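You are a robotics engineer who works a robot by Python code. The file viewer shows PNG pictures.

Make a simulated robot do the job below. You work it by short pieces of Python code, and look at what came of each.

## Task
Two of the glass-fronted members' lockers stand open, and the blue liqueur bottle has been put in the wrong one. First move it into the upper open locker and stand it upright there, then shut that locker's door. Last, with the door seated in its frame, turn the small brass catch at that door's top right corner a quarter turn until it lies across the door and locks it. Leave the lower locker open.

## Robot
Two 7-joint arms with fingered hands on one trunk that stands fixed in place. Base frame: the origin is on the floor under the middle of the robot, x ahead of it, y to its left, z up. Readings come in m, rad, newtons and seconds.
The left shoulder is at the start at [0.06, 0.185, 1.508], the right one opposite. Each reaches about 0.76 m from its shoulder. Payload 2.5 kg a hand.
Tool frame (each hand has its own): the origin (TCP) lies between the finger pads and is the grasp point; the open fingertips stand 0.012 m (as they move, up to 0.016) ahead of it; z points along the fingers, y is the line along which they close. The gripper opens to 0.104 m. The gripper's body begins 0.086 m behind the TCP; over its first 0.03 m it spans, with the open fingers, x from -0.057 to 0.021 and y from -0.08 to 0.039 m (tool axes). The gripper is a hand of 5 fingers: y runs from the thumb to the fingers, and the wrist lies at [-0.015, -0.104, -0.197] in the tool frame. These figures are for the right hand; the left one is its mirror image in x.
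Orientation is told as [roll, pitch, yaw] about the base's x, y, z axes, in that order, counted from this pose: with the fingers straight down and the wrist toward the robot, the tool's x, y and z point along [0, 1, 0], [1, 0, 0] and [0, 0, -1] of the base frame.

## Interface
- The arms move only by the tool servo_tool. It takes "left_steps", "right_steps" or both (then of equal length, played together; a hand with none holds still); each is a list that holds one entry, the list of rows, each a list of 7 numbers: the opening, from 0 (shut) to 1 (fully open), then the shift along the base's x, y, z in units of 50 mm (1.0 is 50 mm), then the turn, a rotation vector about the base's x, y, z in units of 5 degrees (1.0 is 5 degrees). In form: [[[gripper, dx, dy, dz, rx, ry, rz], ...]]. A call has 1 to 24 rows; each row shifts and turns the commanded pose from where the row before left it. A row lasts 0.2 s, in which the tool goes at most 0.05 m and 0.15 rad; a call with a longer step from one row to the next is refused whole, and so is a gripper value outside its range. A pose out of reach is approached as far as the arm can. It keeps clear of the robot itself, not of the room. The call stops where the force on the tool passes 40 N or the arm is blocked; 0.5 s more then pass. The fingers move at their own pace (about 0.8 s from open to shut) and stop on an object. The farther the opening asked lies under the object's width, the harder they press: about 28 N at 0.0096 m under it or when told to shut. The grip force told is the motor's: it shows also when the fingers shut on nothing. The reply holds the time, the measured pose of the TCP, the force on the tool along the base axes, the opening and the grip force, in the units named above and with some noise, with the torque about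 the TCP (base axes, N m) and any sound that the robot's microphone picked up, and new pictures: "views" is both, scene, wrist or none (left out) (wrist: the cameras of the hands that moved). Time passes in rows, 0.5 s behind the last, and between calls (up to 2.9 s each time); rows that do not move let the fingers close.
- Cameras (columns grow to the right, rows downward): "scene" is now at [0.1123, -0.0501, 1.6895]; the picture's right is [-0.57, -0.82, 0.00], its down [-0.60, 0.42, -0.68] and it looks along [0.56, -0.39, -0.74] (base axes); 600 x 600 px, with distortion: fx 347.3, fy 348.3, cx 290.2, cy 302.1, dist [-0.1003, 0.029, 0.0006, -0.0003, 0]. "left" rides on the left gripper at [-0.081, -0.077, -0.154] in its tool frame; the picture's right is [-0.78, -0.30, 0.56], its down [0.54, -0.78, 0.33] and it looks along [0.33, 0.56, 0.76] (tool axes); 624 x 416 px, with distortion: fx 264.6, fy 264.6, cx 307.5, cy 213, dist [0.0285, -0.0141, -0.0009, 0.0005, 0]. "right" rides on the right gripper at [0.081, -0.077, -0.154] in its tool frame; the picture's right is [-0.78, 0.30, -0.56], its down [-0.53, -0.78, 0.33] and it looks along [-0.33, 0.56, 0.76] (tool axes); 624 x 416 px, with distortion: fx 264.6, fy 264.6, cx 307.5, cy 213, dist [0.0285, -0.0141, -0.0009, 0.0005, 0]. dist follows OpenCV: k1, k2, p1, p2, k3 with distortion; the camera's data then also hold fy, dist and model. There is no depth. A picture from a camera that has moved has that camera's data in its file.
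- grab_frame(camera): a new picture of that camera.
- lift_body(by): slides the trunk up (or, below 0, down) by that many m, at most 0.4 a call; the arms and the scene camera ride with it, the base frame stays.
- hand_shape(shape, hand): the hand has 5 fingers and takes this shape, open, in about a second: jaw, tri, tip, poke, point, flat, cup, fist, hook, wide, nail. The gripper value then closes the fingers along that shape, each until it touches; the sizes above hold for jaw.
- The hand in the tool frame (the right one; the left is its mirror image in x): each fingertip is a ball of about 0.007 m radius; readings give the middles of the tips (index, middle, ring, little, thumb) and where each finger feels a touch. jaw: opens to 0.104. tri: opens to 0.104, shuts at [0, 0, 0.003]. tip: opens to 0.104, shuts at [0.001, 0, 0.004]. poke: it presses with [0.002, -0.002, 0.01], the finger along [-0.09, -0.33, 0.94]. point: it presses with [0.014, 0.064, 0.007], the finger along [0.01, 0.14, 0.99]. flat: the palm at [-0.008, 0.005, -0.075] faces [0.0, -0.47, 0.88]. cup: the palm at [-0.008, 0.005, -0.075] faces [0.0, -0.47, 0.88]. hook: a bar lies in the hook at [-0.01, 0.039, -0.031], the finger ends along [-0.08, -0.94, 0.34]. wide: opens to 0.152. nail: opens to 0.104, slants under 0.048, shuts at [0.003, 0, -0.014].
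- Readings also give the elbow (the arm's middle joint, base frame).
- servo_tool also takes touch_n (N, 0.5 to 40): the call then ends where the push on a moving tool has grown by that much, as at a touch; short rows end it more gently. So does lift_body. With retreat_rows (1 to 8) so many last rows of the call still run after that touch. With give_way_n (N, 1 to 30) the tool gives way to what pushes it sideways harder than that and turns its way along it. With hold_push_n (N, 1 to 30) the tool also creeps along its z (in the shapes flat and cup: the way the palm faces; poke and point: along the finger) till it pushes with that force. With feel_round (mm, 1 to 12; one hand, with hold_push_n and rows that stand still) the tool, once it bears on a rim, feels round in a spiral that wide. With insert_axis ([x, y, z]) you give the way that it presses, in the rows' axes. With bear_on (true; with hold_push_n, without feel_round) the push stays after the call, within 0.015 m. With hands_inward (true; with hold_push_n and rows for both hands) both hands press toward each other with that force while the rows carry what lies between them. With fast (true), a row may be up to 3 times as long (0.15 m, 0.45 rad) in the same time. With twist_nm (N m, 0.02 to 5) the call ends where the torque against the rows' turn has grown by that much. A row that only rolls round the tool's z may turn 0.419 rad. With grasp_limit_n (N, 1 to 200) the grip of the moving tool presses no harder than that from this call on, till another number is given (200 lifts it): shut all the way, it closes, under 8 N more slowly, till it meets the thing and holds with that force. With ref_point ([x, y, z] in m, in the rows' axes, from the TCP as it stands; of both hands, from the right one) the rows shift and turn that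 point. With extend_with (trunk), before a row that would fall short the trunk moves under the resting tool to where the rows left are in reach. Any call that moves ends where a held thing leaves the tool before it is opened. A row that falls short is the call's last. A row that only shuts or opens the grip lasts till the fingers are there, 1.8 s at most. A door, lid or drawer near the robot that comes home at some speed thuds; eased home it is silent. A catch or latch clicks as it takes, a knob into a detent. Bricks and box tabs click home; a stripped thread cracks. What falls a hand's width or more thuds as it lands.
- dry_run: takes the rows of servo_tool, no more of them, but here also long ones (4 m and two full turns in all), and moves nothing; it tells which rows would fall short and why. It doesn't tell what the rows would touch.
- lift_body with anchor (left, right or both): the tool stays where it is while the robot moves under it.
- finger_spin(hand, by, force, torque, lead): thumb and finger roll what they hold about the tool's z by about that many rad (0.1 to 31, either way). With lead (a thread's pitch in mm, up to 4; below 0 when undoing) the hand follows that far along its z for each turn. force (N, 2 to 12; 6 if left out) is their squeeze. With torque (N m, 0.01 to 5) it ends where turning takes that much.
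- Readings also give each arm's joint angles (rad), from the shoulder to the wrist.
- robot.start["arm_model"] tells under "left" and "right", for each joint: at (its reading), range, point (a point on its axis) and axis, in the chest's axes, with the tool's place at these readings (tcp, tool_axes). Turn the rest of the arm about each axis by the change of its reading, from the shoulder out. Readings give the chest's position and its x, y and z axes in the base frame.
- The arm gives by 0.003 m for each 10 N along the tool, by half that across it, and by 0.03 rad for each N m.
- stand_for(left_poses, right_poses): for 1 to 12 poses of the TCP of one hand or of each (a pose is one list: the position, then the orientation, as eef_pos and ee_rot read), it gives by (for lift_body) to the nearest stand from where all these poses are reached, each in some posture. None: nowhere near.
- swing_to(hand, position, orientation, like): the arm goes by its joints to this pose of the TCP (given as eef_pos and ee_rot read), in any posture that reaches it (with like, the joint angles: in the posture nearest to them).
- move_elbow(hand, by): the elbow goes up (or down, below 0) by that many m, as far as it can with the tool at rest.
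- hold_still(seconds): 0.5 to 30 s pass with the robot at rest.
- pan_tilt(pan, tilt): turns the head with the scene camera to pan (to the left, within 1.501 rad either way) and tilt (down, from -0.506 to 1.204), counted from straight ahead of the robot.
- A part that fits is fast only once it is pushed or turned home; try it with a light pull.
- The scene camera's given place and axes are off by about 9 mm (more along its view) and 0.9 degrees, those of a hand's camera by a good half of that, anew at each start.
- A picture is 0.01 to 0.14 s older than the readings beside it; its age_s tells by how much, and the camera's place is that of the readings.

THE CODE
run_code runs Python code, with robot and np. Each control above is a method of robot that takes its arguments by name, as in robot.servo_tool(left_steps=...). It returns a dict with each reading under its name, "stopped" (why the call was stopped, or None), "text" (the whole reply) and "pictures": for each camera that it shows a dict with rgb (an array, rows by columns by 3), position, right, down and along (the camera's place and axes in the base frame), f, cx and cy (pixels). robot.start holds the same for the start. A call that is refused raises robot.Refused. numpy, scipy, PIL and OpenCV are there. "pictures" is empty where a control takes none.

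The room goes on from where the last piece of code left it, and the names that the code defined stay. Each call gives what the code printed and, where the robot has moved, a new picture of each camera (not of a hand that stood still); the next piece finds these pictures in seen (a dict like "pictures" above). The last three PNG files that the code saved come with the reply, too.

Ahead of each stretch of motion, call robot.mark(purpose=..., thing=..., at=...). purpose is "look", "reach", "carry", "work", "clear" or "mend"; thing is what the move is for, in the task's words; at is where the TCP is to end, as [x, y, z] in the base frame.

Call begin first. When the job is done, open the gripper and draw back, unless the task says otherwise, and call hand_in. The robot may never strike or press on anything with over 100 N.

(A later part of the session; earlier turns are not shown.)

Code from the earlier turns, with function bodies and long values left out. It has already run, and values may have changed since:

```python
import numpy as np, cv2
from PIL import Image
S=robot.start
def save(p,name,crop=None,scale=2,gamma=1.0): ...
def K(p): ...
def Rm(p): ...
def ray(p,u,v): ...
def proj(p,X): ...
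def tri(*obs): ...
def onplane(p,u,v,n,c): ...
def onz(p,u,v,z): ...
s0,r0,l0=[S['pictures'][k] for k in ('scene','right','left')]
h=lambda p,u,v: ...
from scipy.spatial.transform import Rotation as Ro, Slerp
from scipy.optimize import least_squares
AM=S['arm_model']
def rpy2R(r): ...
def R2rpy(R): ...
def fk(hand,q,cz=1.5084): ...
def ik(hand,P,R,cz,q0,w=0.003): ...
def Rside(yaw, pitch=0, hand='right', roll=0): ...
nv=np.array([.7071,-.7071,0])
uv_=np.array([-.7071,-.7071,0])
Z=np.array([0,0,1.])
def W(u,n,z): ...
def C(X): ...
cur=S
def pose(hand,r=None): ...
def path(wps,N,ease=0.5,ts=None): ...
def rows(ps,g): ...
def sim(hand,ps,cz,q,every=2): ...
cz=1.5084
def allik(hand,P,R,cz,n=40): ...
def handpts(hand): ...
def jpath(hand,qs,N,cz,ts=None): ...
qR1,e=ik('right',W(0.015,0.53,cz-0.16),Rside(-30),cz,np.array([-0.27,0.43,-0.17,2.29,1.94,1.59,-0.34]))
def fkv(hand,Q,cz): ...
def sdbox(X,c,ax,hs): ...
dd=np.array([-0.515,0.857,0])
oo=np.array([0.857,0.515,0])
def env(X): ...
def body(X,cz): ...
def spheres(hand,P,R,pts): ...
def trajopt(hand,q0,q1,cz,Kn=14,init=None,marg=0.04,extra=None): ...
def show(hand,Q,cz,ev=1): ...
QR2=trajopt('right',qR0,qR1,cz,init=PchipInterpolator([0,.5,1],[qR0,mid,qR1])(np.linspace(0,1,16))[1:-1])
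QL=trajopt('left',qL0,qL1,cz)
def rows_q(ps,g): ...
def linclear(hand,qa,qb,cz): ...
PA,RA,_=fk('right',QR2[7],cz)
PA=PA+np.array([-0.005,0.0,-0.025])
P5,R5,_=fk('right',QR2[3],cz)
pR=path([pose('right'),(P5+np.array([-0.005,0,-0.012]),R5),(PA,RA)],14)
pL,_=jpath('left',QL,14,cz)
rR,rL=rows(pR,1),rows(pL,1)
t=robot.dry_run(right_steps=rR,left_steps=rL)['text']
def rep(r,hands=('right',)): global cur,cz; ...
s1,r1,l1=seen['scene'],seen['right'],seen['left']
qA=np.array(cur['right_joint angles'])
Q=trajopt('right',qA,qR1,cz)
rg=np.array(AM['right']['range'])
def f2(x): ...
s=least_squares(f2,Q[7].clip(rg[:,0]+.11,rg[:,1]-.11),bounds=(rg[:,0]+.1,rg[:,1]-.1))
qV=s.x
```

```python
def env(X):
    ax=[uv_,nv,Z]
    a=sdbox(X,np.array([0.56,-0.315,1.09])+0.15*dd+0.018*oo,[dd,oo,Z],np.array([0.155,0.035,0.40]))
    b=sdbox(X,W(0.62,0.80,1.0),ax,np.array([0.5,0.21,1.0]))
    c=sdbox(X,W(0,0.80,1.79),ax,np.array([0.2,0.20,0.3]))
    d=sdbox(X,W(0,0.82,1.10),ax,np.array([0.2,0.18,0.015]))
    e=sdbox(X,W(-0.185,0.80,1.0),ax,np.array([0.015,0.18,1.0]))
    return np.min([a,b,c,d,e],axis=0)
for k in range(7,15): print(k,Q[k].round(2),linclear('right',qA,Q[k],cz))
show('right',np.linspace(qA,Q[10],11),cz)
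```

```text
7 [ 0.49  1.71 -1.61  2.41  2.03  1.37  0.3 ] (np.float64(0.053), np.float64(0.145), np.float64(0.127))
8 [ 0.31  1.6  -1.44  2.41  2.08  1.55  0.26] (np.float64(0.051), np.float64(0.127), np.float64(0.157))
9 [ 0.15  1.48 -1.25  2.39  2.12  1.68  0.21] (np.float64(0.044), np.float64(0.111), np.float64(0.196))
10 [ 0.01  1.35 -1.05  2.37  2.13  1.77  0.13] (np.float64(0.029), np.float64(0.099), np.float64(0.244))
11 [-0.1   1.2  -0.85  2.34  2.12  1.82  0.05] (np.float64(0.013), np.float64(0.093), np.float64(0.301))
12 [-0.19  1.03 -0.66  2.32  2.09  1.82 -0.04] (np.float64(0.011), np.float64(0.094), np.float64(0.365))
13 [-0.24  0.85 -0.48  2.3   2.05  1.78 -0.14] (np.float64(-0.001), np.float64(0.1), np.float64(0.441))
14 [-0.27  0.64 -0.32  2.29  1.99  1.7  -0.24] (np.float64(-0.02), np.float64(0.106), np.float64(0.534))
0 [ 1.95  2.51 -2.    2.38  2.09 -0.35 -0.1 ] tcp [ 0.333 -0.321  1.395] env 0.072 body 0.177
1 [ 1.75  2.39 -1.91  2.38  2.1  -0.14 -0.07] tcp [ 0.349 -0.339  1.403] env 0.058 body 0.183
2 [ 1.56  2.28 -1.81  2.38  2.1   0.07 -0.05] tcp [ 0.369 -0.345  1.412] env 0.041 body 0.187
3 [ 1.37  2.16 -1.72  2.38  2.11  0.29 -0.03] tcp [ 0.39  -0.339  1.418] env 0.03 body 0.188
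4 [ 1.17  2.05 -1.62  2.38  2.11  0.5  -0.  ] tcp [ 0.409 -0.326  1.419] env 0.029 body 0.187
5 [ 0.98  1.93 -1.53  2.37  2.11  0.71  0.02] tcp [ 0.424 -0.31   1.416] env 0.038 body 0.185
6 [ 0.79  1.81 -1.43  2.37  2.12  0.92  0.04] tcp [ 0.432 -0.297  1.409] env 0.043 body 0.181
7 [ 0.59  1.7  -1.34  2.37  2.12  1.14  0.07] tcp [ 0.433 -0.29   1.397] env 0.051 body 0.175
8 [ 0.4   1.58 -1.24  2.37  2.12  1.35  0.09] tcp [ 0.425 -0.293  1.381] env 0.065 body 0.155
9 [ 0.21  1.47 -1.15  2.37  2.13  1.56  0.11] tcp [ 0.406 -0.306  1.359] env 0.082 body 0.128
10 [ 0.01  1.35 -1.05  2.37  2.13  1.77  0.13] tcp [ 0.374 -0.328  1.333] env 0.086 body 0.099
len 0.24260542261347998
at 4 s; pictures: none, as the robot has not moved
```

```python
qB=Q[9];PB,RB,_=fk('right',qB,cz)
robot.mark(purpose='reach',thing='blue liqueur bottle',at=PB.tolist())
r=robot.swing_to(hand='right',position=PB.tolist(),orientation=R2rpy(RB).tolist(),like=qB.tolist());rep(r)
print(RB)
```

```text
t 7.8 stopped: None cz 1.5092
right P [ 0.3733 -0.3206  1.3323] C [-0.0373  0.4907  1.3323] rot [1.416, -0.339, -1.356] F [-0.2, 1.0, 0.2] T [-0.02, 0.0, 0.01] gap 0.1037 0.0 
  q [0.244, 1.485, -1.346, 2.386, 2.115, 1.686, 0.215] el [0.0779, -0.4509, 1.4731]
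[[ 0.085   0.1981  0.9765]
 [ 0.3541 -0.9221  0.1562]
 [ 0.9313  0.3325 -0.1485]]
at 8 s; pictures: scene, right
```

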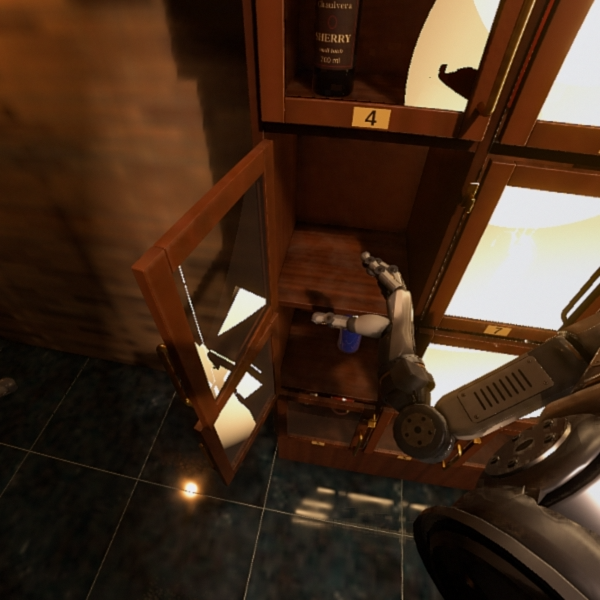

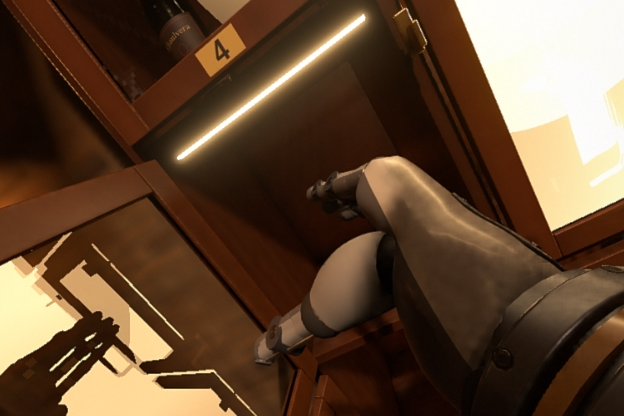

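```python
s2,r2=seen['scene'],seen['right']
P,_=pose('right')
robot.mark(purpose='reach',thing='blue liqueur bottle',at=(P-0.4*Z).tolist())
r=robot.lift_body(by=-0.4);rep(r,('right','left'))
s3=robot.grab_frame(camera='scene')['pictures']['scene']
r=robot.pan_tilt(pan=-0.78,tilt=0.42);rep(r,())
s4=r['pictures']['scene'];r3=robot.grab_frame(camera='right')['pictures']['right']
save(s4,'a.png',gamma=0.6);save(r3,'b.png',gamma=0.6)
```

```text
t 13.3 stopped: None cz 1.109
right P [ 0.3725 -0.3205  0.9311] C [-0.0368  0.49    0.9311] rot [1.414, -0.341, -1.354] F [0.8, -1.0, -0.1] T [0.02, -0.02, 0.02] gap 0.1037 0.0 
  q [0.239, 1.485, -1.344, 2.384, 2.114, 1.686, 0.215] el [0.071, -0.4516, 1.0671]
left P [0.468  0.1308 0.9891] C [-0.4234  0.2384  0.9891] rot [-1.568, 0.003, 0.613] F [0.3, 0.2, -0.3] T [0.0, 0.01, 0.01] gap 0.1036 0.1 
  q [0.045, 1.049, -0.468, 2.299, -0.522, -0.534, 2.998] el [0.0827, 0.4129, 0.9701]
t 14.6 stopped: None cz 1.109
at 15 s; pictures: scene, right, left, a.png, b.png
```

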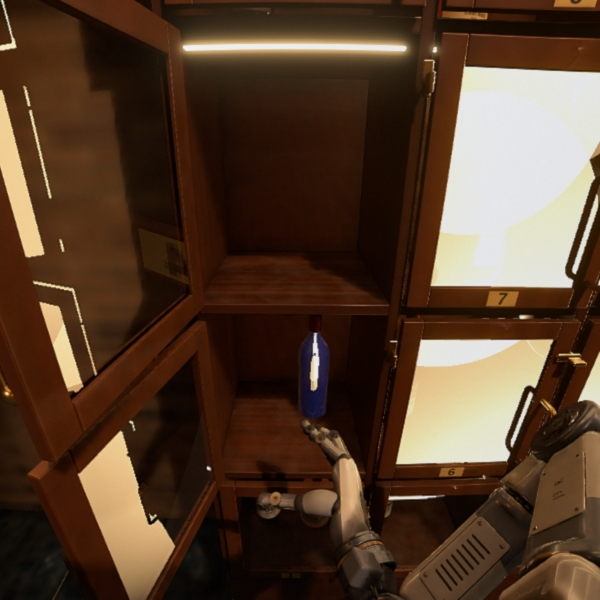

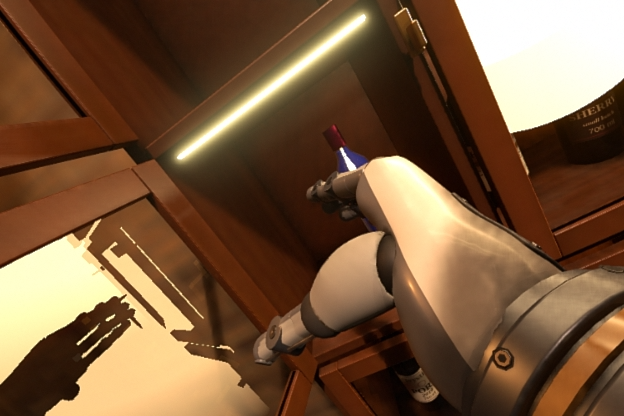

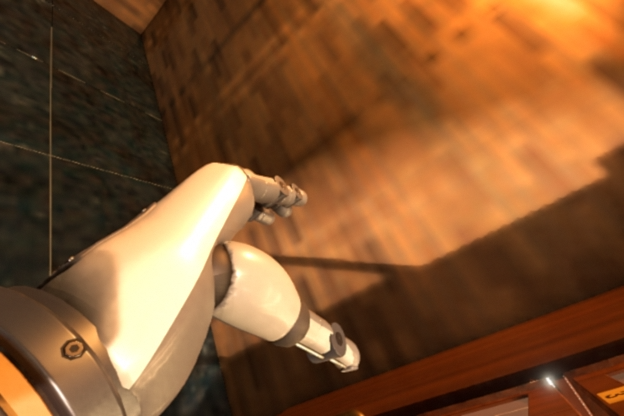

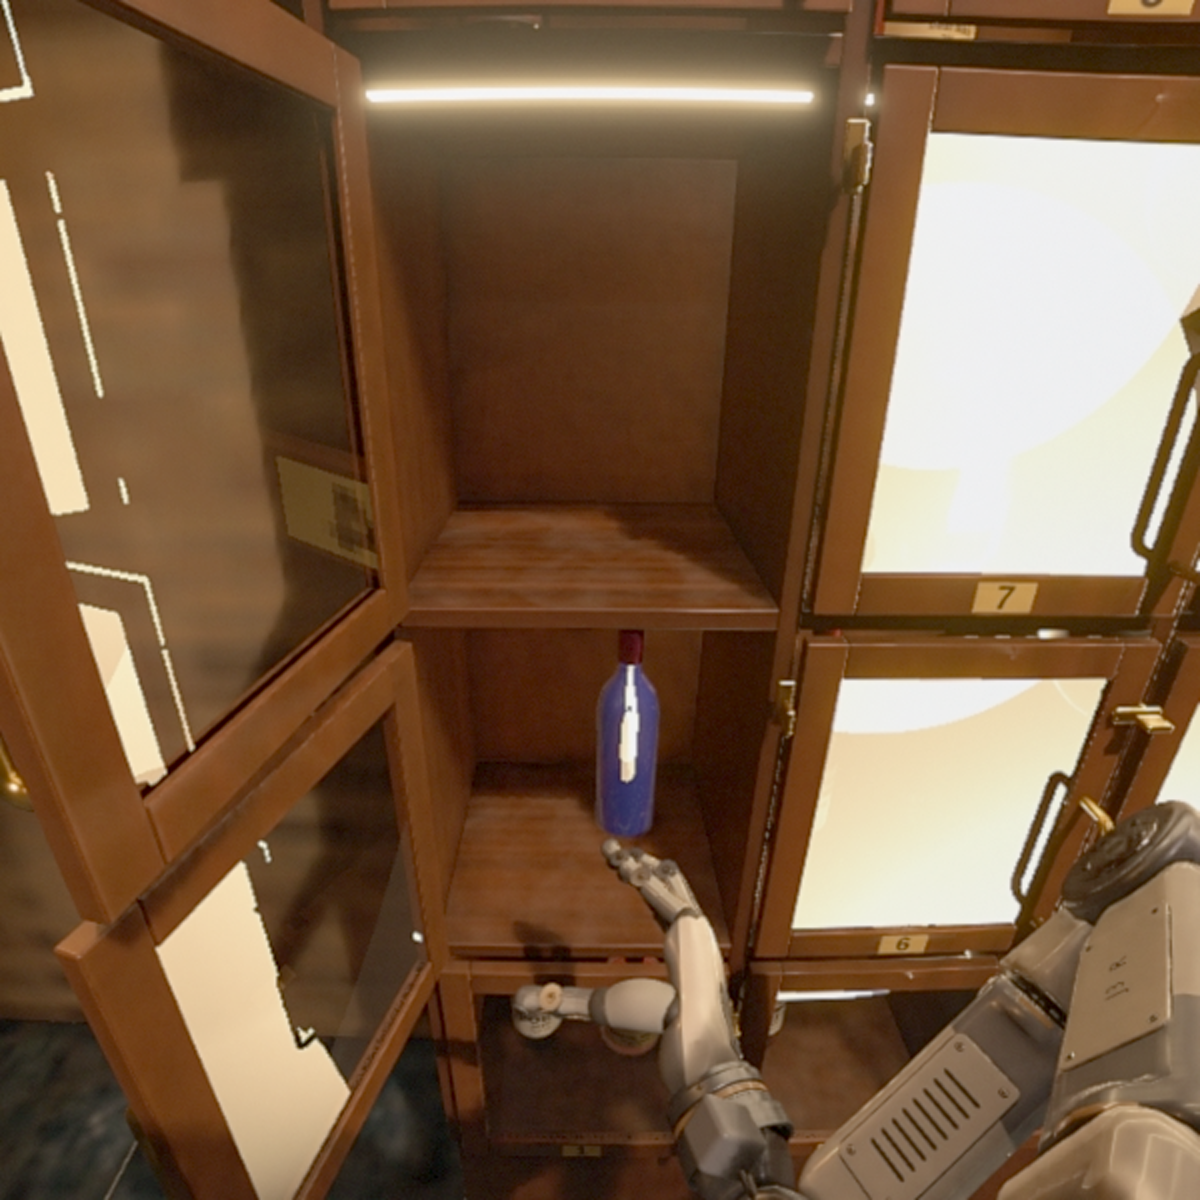

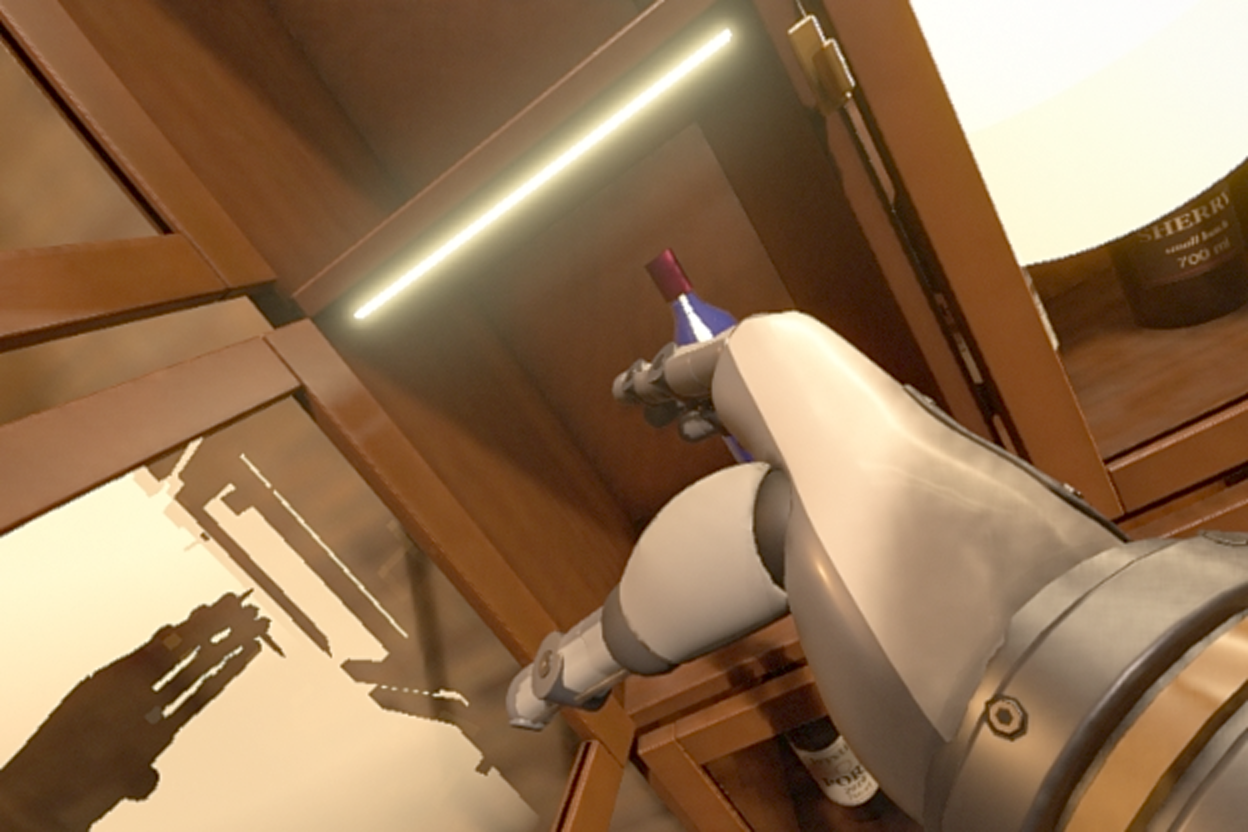

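```python
st3=cur
P,_=pose('right')
robot.mark(purpose='reach',thing='blue liqueur bottle',at=(P-0.15*Z).tolist())
r=robot.lift_body(by=-0.15);rep(r,('right','left'));st5=r
s5=robot.grab_frame(camera='scene')['pictures']['scene'];r4=robot.grab_frame(camera='right')['pictures']['right']
save(s5,'a.png',crop=(150,0,480,440),scale=3,gamma=0.55);save(r4,'b.png',gamma=0.6)
save(s4,'c.png',crop=(150,0,480,500),scale=3,gamma=0.55)
```

```text
t 17.1 stopped: None cz 0.9601
right P [ 0.3723 -0.3212  0.7824] C [-0.0361  0.4904  0.7824] rot [1.416, -0.341, -1.354] F [1.2, 0.3, 0.8] T [0.0, 0.0, -0.01] gap 0.1037 0.1 
  q [0.225, 1.489, -1.33, 2.386, 2.112, 1.684, 0.216] el [0.0736, -0.4486, 0.9192]
left P [0.4686 0.1283 0.8396] C [-0.4221  0.2406  0.8396] rot [-1.569, 0.001, 0.613] F [-0.1, -0.6, -0.5] T [0.03, 0.0, 0.0] gap 0.1036 0.1 
  q [0.049, 1.049, -0.471, 2.3, -0.524, -0.538, 2.998] el [0.0849, 0.4171, 0.8192]
at 17 s; pictures: scene, right, left, a.png, b.png, c.png
```

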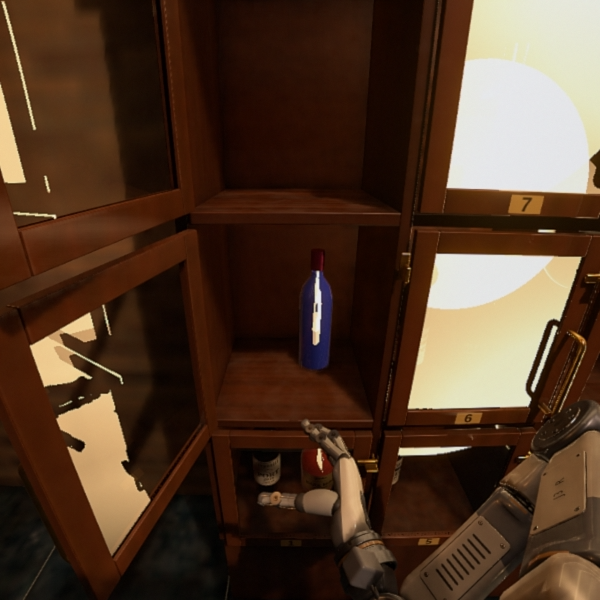

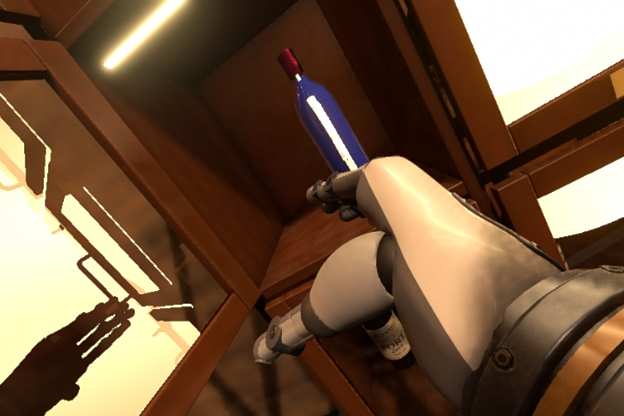

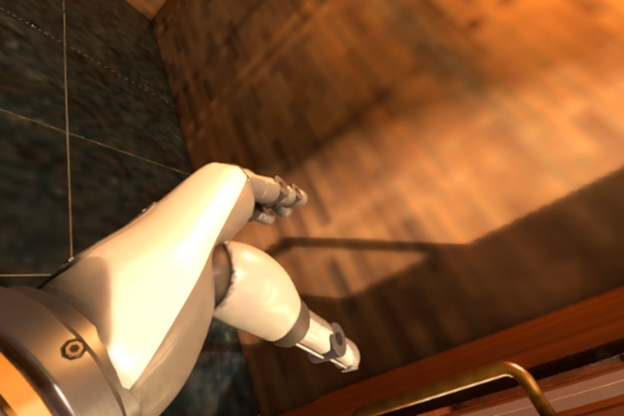

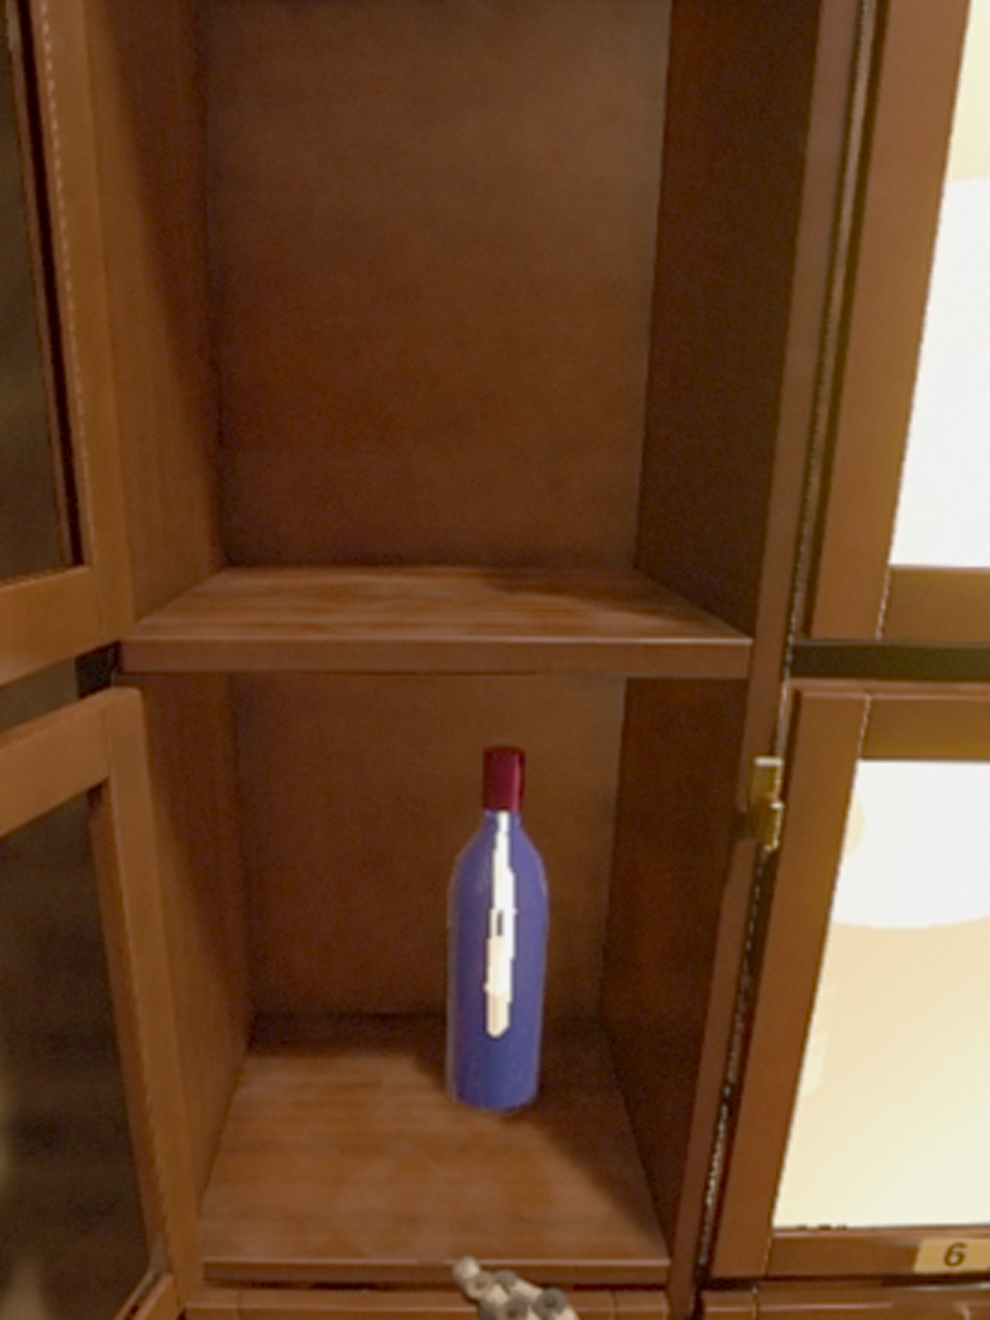

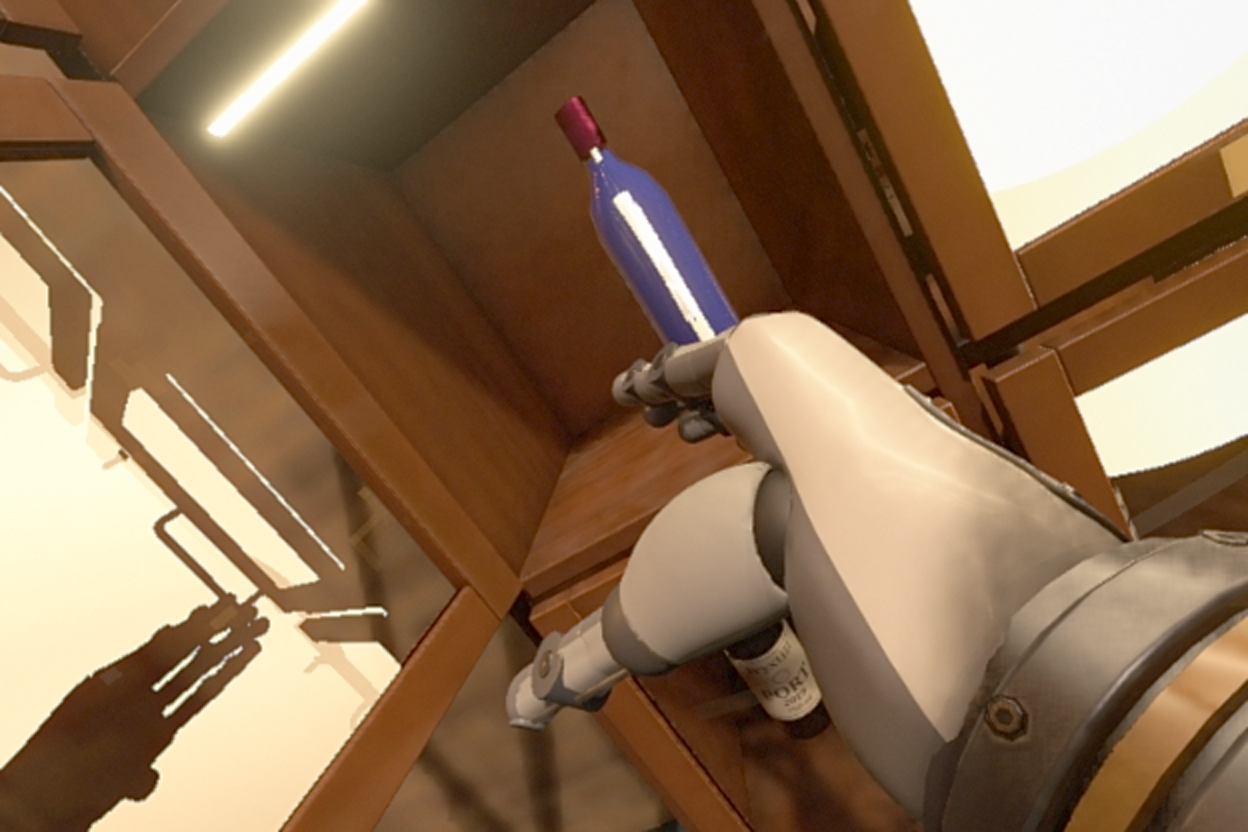

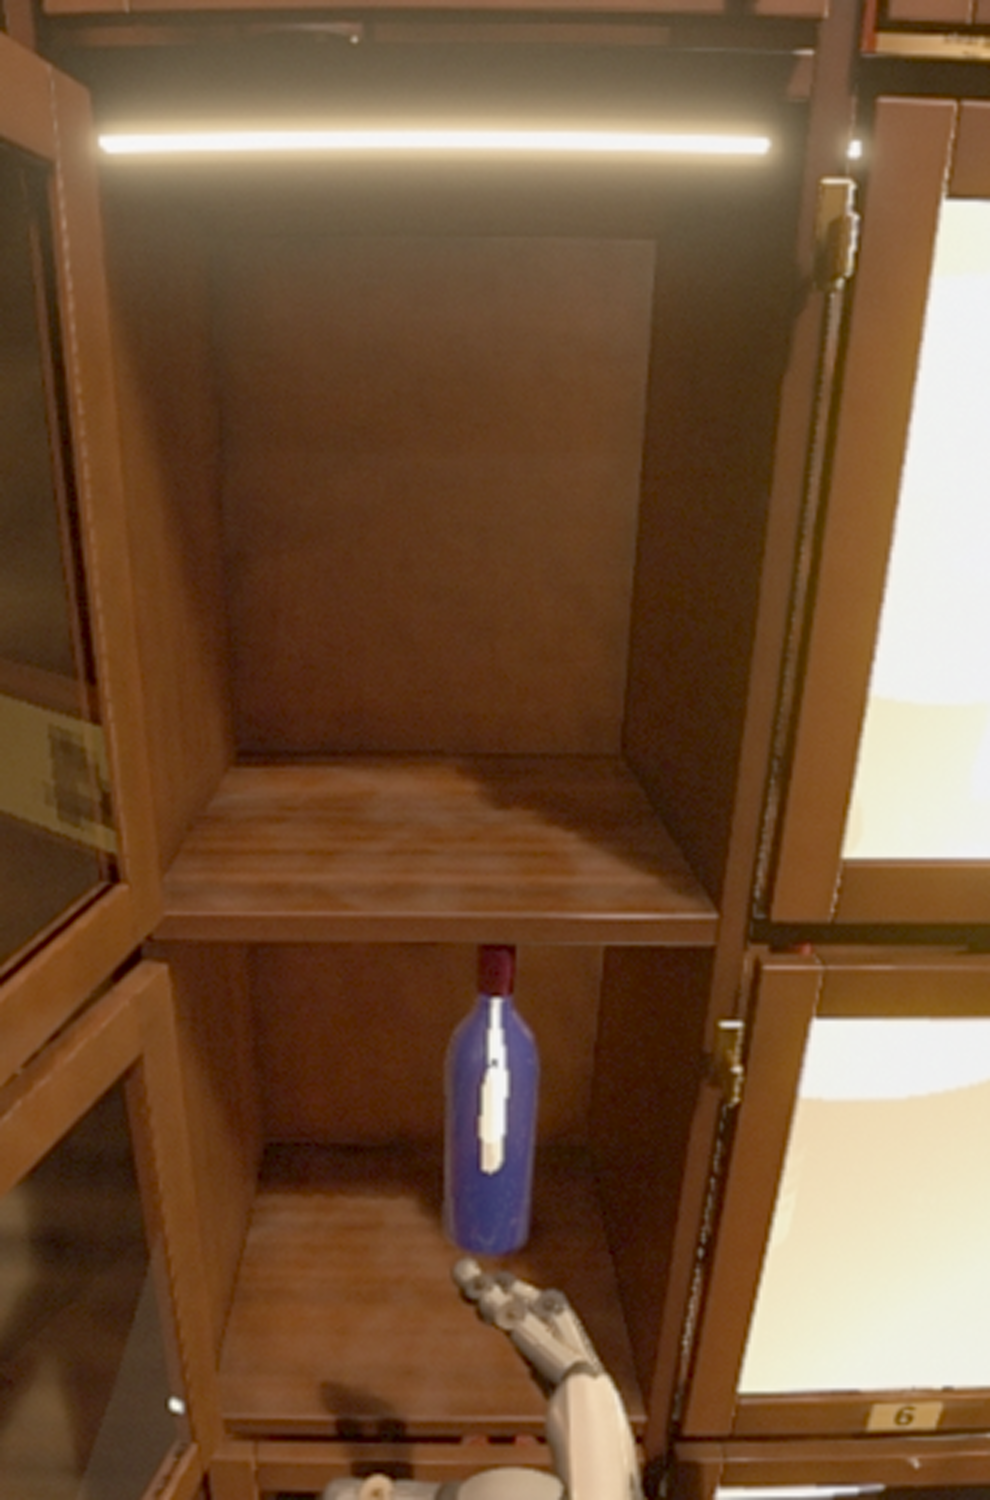

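```python
def px(x,y,crop=(0,0),sc=1): return (crop[0]+(x+.5)/sc-.5,crop[1]+(y+.5)/sc-.5)
OBS=[]
def add(p,cam,crop,sc,d,w=1):
    for k,(x,y) in d.items(): OBS.append((p,cam,k,px(x,y,crop,sc),w))
add(s5,'s',(150,0),3,dict(UFL=(133,637),UFR=(752,639),UFRb=(749,675),UBL=(228,567),UBR=(636,569),LFL=(201,1260),LFR=(668,1262),LBL=(255,1015),LBR=(602,1016),LcL=(756,758),LcR=(781,758),cap=(504,750),bfront=(493,1110)))
add(s4,'s',(150,0),3,dict(UFL=(163,913),UFR=(719,914),UBL=(238,755),UBR=(622,755),UBRt=(656,241),LFL=(223,1417),LFR=(645,1419),LBL=(263,1143),LBR=(590,1144),UledL=(100,144),UledR=(770,145),UcL=(822,179),UcR=(854,179),LcL=(719,1022),LcR=(742,1022),bfront=(487,1256)))
add(r3,'r',(0,0),2,dict(LledL=(355,316),LledR=(731,33),UFL=(293,297),LBRt=(697,124),cap=(658,257),LcL=(789,31),LcR=(812,15)))
add(r4,'r',(0,0),2,dict(LledL=(209,132),UFL=(111,75),LBLt=(390,173),LBL=(573,440),LFL=(522,582),LFR=(925,362),LBR=(791,303),cap=(568,106)))
add(r1,'r',(0,0),1,dict(UledL=(313,114),UledR=(588,91)))
add(r1,'r',(544,110),9,dict(UcL=(365,287),UcR=(592,289)))
add(r2,'r',(0,0),1,dict(UledL=(177,158),UledR=(366,16)))
add(s0,'s',(0,0),2,dict(UFL=(557,603),UFR=(822,632),UBL=(592,444),LFL=(560,775),LFR=(753,801)))
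add(s0,'s',(400,120),5,dict(UcL=(352,313),UcR=(398,318)))
add(s0,'s',(260,280),6,dict(bfront=(528,440)))
add(r0,'r',(0,0),2,dict(UFL=(490,370),UFR=(563,598),LFL=(412,457)))
add(l0,'l',(0,0),2,dict(UFL=(996,273),UBL=(1043,42),LFL=(1000,403)))
def tipw(st,hand,i):
    P,R=pose(hand,st);return P+R@np.array(st[hand+'_fingertips'][i])
FIX={'tipI':tipw(st5,'right',0),'tipT':tipw(st5,'right',4)}
add(s5,'s',(150,0),3,dict(tipI=(466,1272)),0.7)
add(r4,'r',(0,0),2,dict(tipI=(629,387),tipT=(528,707)),0.3)
names='psi uL uR nF nB z1 pit th ledL ledR ledn ledz cuL cuR cn cz bu bn bh'.split()
x0=np.array([-np.pi/4,-0.17,0.12,0.645,0.98,0.70,0.40,0.018,-0.16,0.10,0.68,1.07,0.12,0.14,0.61,1.04,0.03,0.86,0.28])
def model(x):
    m=dict(zip(names,x));n=np.array([np.cos(m['psi']),np.sin(m['psi']),0]);u=np.array([n[1],-n[0],0])
    w=lambda a,b,c:a*u+b*n+c*Z
    D=dict(FIX)
    for L,dz in(('L',0),('U',m['pit'])):
        z=m['z1']+dz
        for a,nn in(('F',m['nF']),('B',m['nB'])):
            for b,uu in(('L',m['uL']),('R',m['uR'])):
                D[L+a+b]=w(uu,nn,z);D[L+a+b+'b']=w(uu,nn,z-m['th']);D[L+a+b+'t']=w(uu,nn,z+m['pit']-m['th'])
        for b in'LR':
            D[L+'led'+b]=w(m['led'+b],m['ledn'],m['ledz']+dz);D[L+'c'+b]=w(m['cu'+b],m['cn'],m['cz']+dz)
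    D['cap']=w(m['bu'],m['bn'],m['z1']+m['bh']);D['bfront']=w(m['bu']-0.003,m['bn']-0.034,m['z1'])
    return D,m,u,n
def corr(p,e):
    R=Rm(p);q=dict(p);R2=Ro.from_rotvec(e[3:]).as_matrix()@R
    q['position']=p['position']+R.T@e[:3];q['right'],q['down'],q['along']=R2;return q
sig={'s':np.array([.005,.005,.008,.009,.009,.009]),'r':np.array([.003,.003,.004,.005,.005,.005]),'l':np.array([.003,.003,.004,.005,.005,.005])}
def resid(y,ret=False):
    D,m,u,n=model(y[:len(x0)]);E=dict(zip('srl',y[len(x0):].reshape(3,6)));out=[]
    for p,c,k,uv,w in OBS: out.append(w*(proj(corr(p,E[c]),D[k])[0]-uv)/0.7)
    if ret: return out
    return np.r_[np.ravel(out),np.concatenate([E[c]/sig[c] for c in'srl'])]
sol=least_squares(resid,np.r_[x0,np.zeros(18)],loss='soft_l1',x_scale=0.01)
D,m,cu,cn=model(sol.x[:len(x0)]);E=dict(zip('srl',sol.x[len(x0):].reshape(3,6)))
sd=np.sqrt(np.diag(np.linalg.inv(sol.jac.T@sol.jac)))
for k,s_ in zip(names,sd): print(k,round(m[k],4),'+-',round(s_,4))
print(E)
for o,e in zip(OBS,resid(sol.x,True)):
    if np.abs(e).max()>1.5: print(o[1],o[2],e*0.7)
print(np.sqrt(np.mean(np.square(resid(sol.x,True))))*0.7)
```

```text
psi -0.772 +- 0.004
uL -0.1755 +- 0.0031
uR 0.1392 +- 0.003
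nF 0.6607 +- 0.0015
nB 0.9802 +- 0.0028
z1 0.6983 +- 0.0014
pit 0.3994 +- 0.0006
th 0.019 +- 0.0013
ledL -0.1808 +- 0.0031
ledR 0.1404 +- 0.003
ledn 0.7169 +- 0.0021
ledz 1.0762 +- 0.0014
cuL 0.1392 +- 0.0027
cuR 0.1521 +- 0.0027
cn 0.6319 +- 0.0014
cz 1.045 +- 0.0013
bu 0.0341 +- 0.0033
bn 0.8588 +- 0.0033
bh 0.2883 +- 0.0013
{'s': array([-0.0012, -0.006 ,  0.0032,  0.0006,  0.0056,  0.0053]), 'r': array([ 0.0061,  0.001 , -0.0012,  0.0072,  0.0059, -0.0007]), 'l': array([-0.0014,  0.0018,  0.0127, -0.0009,  0.0068, -0.0097])}
s UFL [-3.2405  0.4566]
s UBR [-1.2829  0.3732]
s LFL [-2.3928 -0.2637]
s LFR [ 1.1257 -1.0189]
s LBL [1.6123 0.2084]
s LBR [-1.4719 -0.0252]
s bfront [-0.1824  1.4357]
s UFL [-3.603 -0.127]
s UBL [ 1.3069 -0.2673]
s UBR [-1.1291  0.0101]
s LFL [-2.8512 -0.4886]
s LFR [ 0.8848 -1.3382]
s LBL [2.212  1.2613]
s LBR [-1.294   0.9565]
r LBRt [-1.5008 -0.383 ]
r UFL [-0.1734 -2.61  ]
r LBL [ 1.5754 -0.9974]
r LBR [0.7886 2.0682]
r UledL [0.096  1.5922]
s UFL [-3.2353 -1.6257]
s UFR [0.9674 1.5093]
s UBL [1.0545 0.0838]
s LFL [-0.5772 -2.2502]
s LFR [ 1.962  -0.2989]
r UFL [-0.5242  1.2302]
r UFR [2.349  0.8318]
l UFL [-1.826   0.3783]
l UBL [2.1925 0.2207]
r tipT [ 1.6636 -2.3893]
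1.0654308067956464
at 17 s; pictures: none, as the robot has not moved
```

```python
OBS=[(p,c,k,uv,(0.15 if k in('UFL','LFL') else w)) for p,c,k,uv,w in OBS]
def refit():
    global sol,D,m,cu,cn,E,uv_,nv
    sol=least_squares(resid,sol.x,loss='soft_l1',x_scale=0.01)
    D,m,cu,cn=model(sol.x[:len(x0)]);E=dict(zip('srl',sol.x[len(x0):].reshape(3,6)))
    uv_,nv=cu,cn
    print({k:round(float(v),4) for k,v in m.items()});print(E);print('rms',np.sqrt(np.mean(np.square(resid(sol.x,True))))*0.7)
refit()
cs=lambda p:corr(p,E['s']);cr=lambda p:corr(p,E['r']);cl=lambda p:corr(p,E['l'])
for xy in((447,960),(544,960),(449,890),(548,890),(448,1080),(538,1080)):
    print(C(onplane(cs(s5),*px(*xy,(150,0),3),nv,m['bn'])))
for xy in((594,215),(660,188),(658,335),(735,315)):
    print('r4',C(onplane(cr(r4),*px(*xy,(0,0),2),nv,m['bn'])))
def overlay(p,polys,name,crop=None,sc=3,gamma=0.6):
    im=p['rgb'];c=crop or (0,0,im.shape[1],im.shape[0]);im=im[c[1]:c[3],c[0]:c[2]]
    im=cv2.resize((255*(im/255.)**gamma).astype(np.uint8),None,fx=sc,fy=sc,interpolation=cv2.INTER_CUBIC)
    for X in polys:
        X=np.atleast_2d(X)
        if len(X)>1: X=np.vstack([np.linspace(a,b,8) for a,b in zip(X[:-1],X[1:])])
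        if ((X-p['position'])@p['along']).min()<0.02: continue
        q=((proj(p,X)-c[:2]+.5)*sc-.5).round().astype(np.int32)
        if len(q)>1: cv2.polylines(im,[q],False,(0,255,0),1,cv2.LINE_AA)
        else: cv2.circle(im,tuple(int(v) for v in q[0]),4,(0,255,255),1)
    Image.fromarray(im).save(name)
def circ(u,n,z,r): return np.array([W(u+r*np.cos(a),n+r*np.sin(a),z) for a in np.linspace(0,2*np.pi,25)])
polys=[[D[L+k] for k in('FL','FR','BR','BL','FL','FLt','FRt','FR')] for L in'LU']+[circ(m['bu'],m['bn'],m['z1']+z,r) for z,r in((0,.036),(.1,.036),(.19,.036),(m['bh'],.014))]+[FIX['tipI'],FIX['tipT']]
overlay(cs(s5),polys,'a.png',(150,150,480,540));overlay(cr(r4),polys,'b.png',sc=2)
```

```text
{'psi': -0.7859, 'uL': -0.1897, 'uR': 0.1301, 'nF': 0.6613, 'nB': 0.9831, 'z1': 0.6987, 'pit': 0.3995, 'th': 0.0194, 'ledL': -0.1912, 'ledR': 0.1312, 'ledn': 0.7184, 'ledz': 1.0758, 'cuL': 0.131, 'cuR': 0.1438, 'cn': 0.6343, 'cz': 1.0445, 'bu': 0.0244, 'bn': 0.8605, 'bh': 0.2873}
{'s': array([-0.0025, -0.0049,  0.0048, -0.0011,  0.0014,  0.0051]), 'r': array([0.0055, 0.0027, 0.0001, 0.0029, 0.0004, 0.0014]), 'l': array([-0.0005,  0.0017,  0.0034,  0.0058,  0.0041, -0.003 ])}
rms 0.64225784546918
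[-0.0156  0.8605  0.8177]
[0.0597 0.8605 0.8183]
[-0.0149  0.8605  0.8766]
[0.0597 0.8605 0.8771]
[-0.0132  0.8605  0.7077]
[0.0607 0.8605 0.7082]
r4 [-0.0068  0.8605  0.9011]
r4 [0.0571 0.8605 0.8869]
r4 [-0.0144  0.8605  0.7728]
r4 [0.0596 0.8605 0.7491]
at 17 s; pictures: a.png, b.png
```

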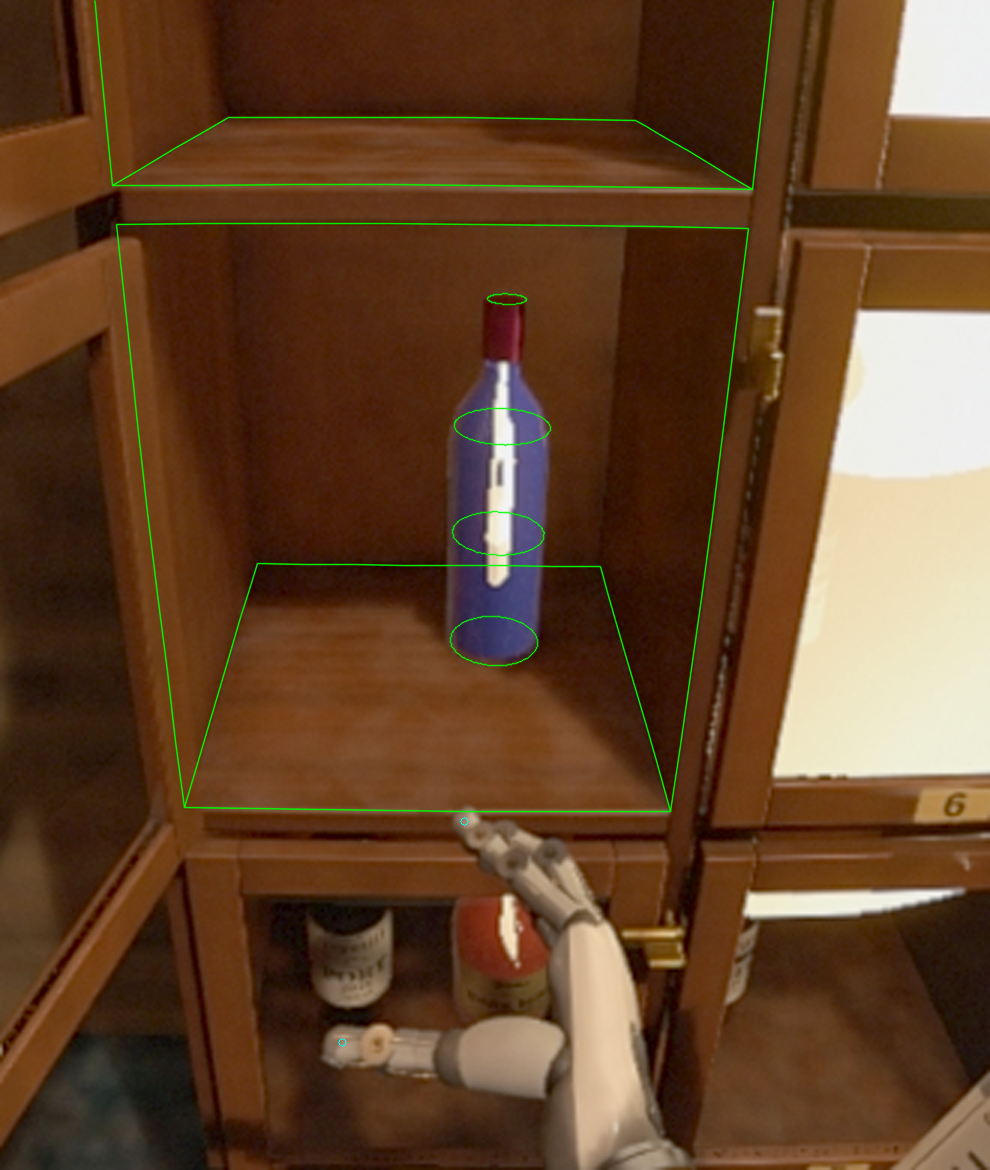

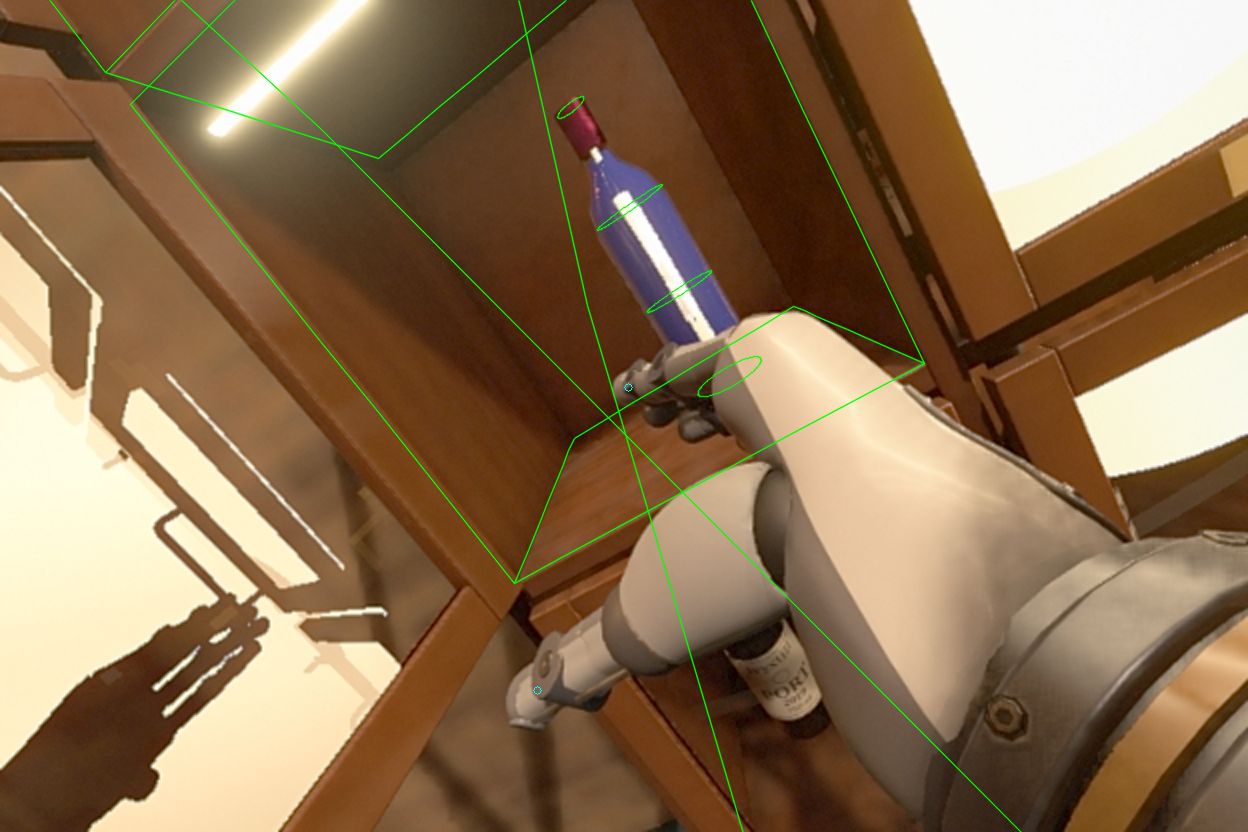

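```python
Rg=Rside(-28);zg=0.83
Bc=W(0.023,0.8605,zg);Pg=Bc+0.005*Rg[:,2]
P0,R_0=pose('right')
Ppre=Pg-0.085*nv+0.002*uv_
ps=path([(P0,R_0),(W(0.012,0.65,zg-0.005),Rside(-22)),(Ppre,Rg)],10)
full=ps+path([(Ppre,Rg),(Pg,Rg)],4)[1:]
q=sim('right',full,cz,cur['right_joint angles'])
for P,R in full[::2]:
    hp=C(P+handpts('right')@R.T);print(hp.min(0).round(3),hp.max(0).round(3))
t=robot.dry_run(right_steps=rows(full,1))['text'];print(t)
if t.startswith('every'):
    robot.mark(purpose='reach',thing='blue liqueur bottle',at=Pg.tolist())
    r=robot.servo_tool(right_steps=rows(ps,1));rep(r)
```

```text
0 [ 0.22  1.49 -1.33  2.38  2.11  1.68  0.22] 0.0 tcp [-0.036  0.49   0.782] wr [0.074 0.297 0.762] el [0.267 0.372 0.92 ] d 0.234
2 [ 0.28  1.49 -1.27  2.37  2.27  1.74  0.27] 0.0 tcp [-0.022  0.521  0.797] wr [0.059 0.314 0.773] el [0.265 0.375 0.921] d 0.236
4 [ 0.39  1.45 -1.14  2.28  2.54  1.76  0.32] 0.0 tcp [-0.004  0.579  0.814] wr [0.03  0.359 0.791] el [0.257 0.38  0.916] d 0.258
6 [ 0.51  1.34 -1.01  2.07  2.76  1.73  0.31] 0.0 tcp [0.011 0.645 0.825] wr [-0.004  0.422  0.809] el [0.238 0.39  0.898] d 0.306
8 [ 0.63  1.25 -0.96  1.74  2.81  1.53  0.25] 0.0 tcp [0.021 0.722 0.829] wr [-0.012  0.501  0.814] el [0.217 0.399 0.885] d 0.373
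10 [ 0.74  1.12 -0.95  1.42  2.8   1.36  0.2 ] 0.0 tcp [0.024 0.78  0.83 ] wr [-0.019  0.561  0.815] el [0.186 0.409 0.871] d 0.428
12 [ 0.85  1.02 -0.96  1.15  2.76  1.19  0.18] 0.0 tcp [0.023 0.823 0.83 ] wr [-0.02   0.604  0.815] el [0.156 0.418 0.865] d 0.467
14 [ 0.99  0.86 -0.98  0.77  2.68  0.97  0.21] 0.0 tcp [0.022 0.865 0.83 ] wr [-0.021  0.646  0.815] el [0.11  0.426 0.867] d 0.506
[-0.082  0.32   0.753] [0.094 0.56  0.877]
[-0.075  0.347  0.761] [0.102 0.583 0.892]
[-0.066  0.403  0.768] [0.103 0.629 0.912]
[-0.055  0.472  0.767] [0.103 0.685 0.929]
[-0.047  0.551  0.771] [0.111 0.757 0.934]
[-0.044  0.61   0.772] [0.112 0.812 0.935]
[-0.045  0.653  0.772] [0.111 0.855 0.935]
[-0.046  0.695  0.772] [0.11  0.897 0.935]
every row is in reach
right fingertips at the last pose, as now bent (base frame): [[0.571, -0.68, 0.835], [0.572, -0.681, 0.818], [0.568, -0.679, 0.801], [0.552, -0.668, 0.786], [0.626, -0.576, 0.83]]
t 19.5 stopped: None cz 0.9603
right P [ 0.5348 -0.569   0.8293] C [0.0238 0.7805 0.8293] rot [1.565, 0.003, -2.063] F [-0.3, -0.3, -0.1] T [0.04, 0.0, 0.0] gap 0.1037 0.1 
  q [0.731, 1.119, -0.934, 1.424, 2.798, 1.363, 0.19] el [0.1585, -0.4214, 0.8672]
  right joints allow a turn about the tool's z of : [3.84, -3.665]
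at 19 s; pictures: scene, right
```

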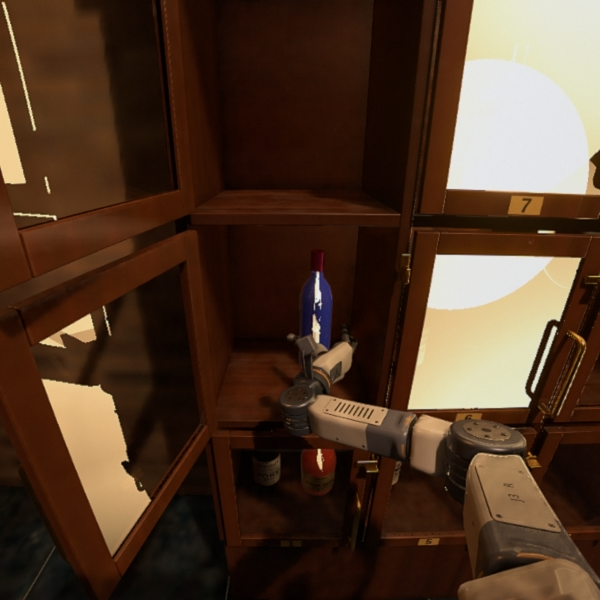

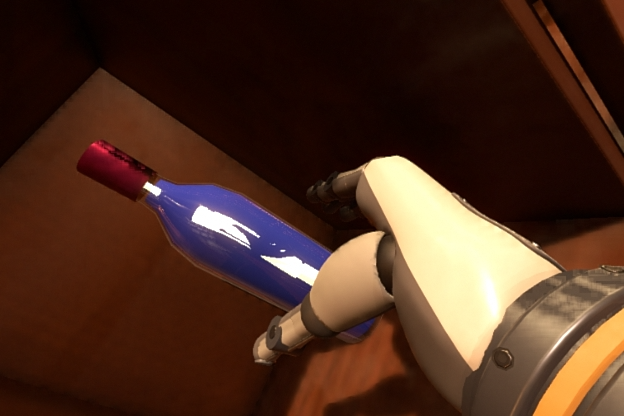

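```python
r5,s6=seen['right'],seen['scene']
polys=[[D['L'+k] for k in('BR','BRt','BLt')],[D['LBR'],D['LFR'],D['LFRt']]]+[circ(0.023,0.8605,m['z1']+z,r) for z,r in((0,.0375),(.1,.0375),(.18,.0375),(m['bh'],.014))]
overlay(cr(r5),polys,'a.png',sc=2,gamma=0.5);overlay(cs(s6),polys,'b.png',(230,230,430,450),sc=5,gamma=0.5)
```

```text
at 19 s; pictures: a.png, b.png
```

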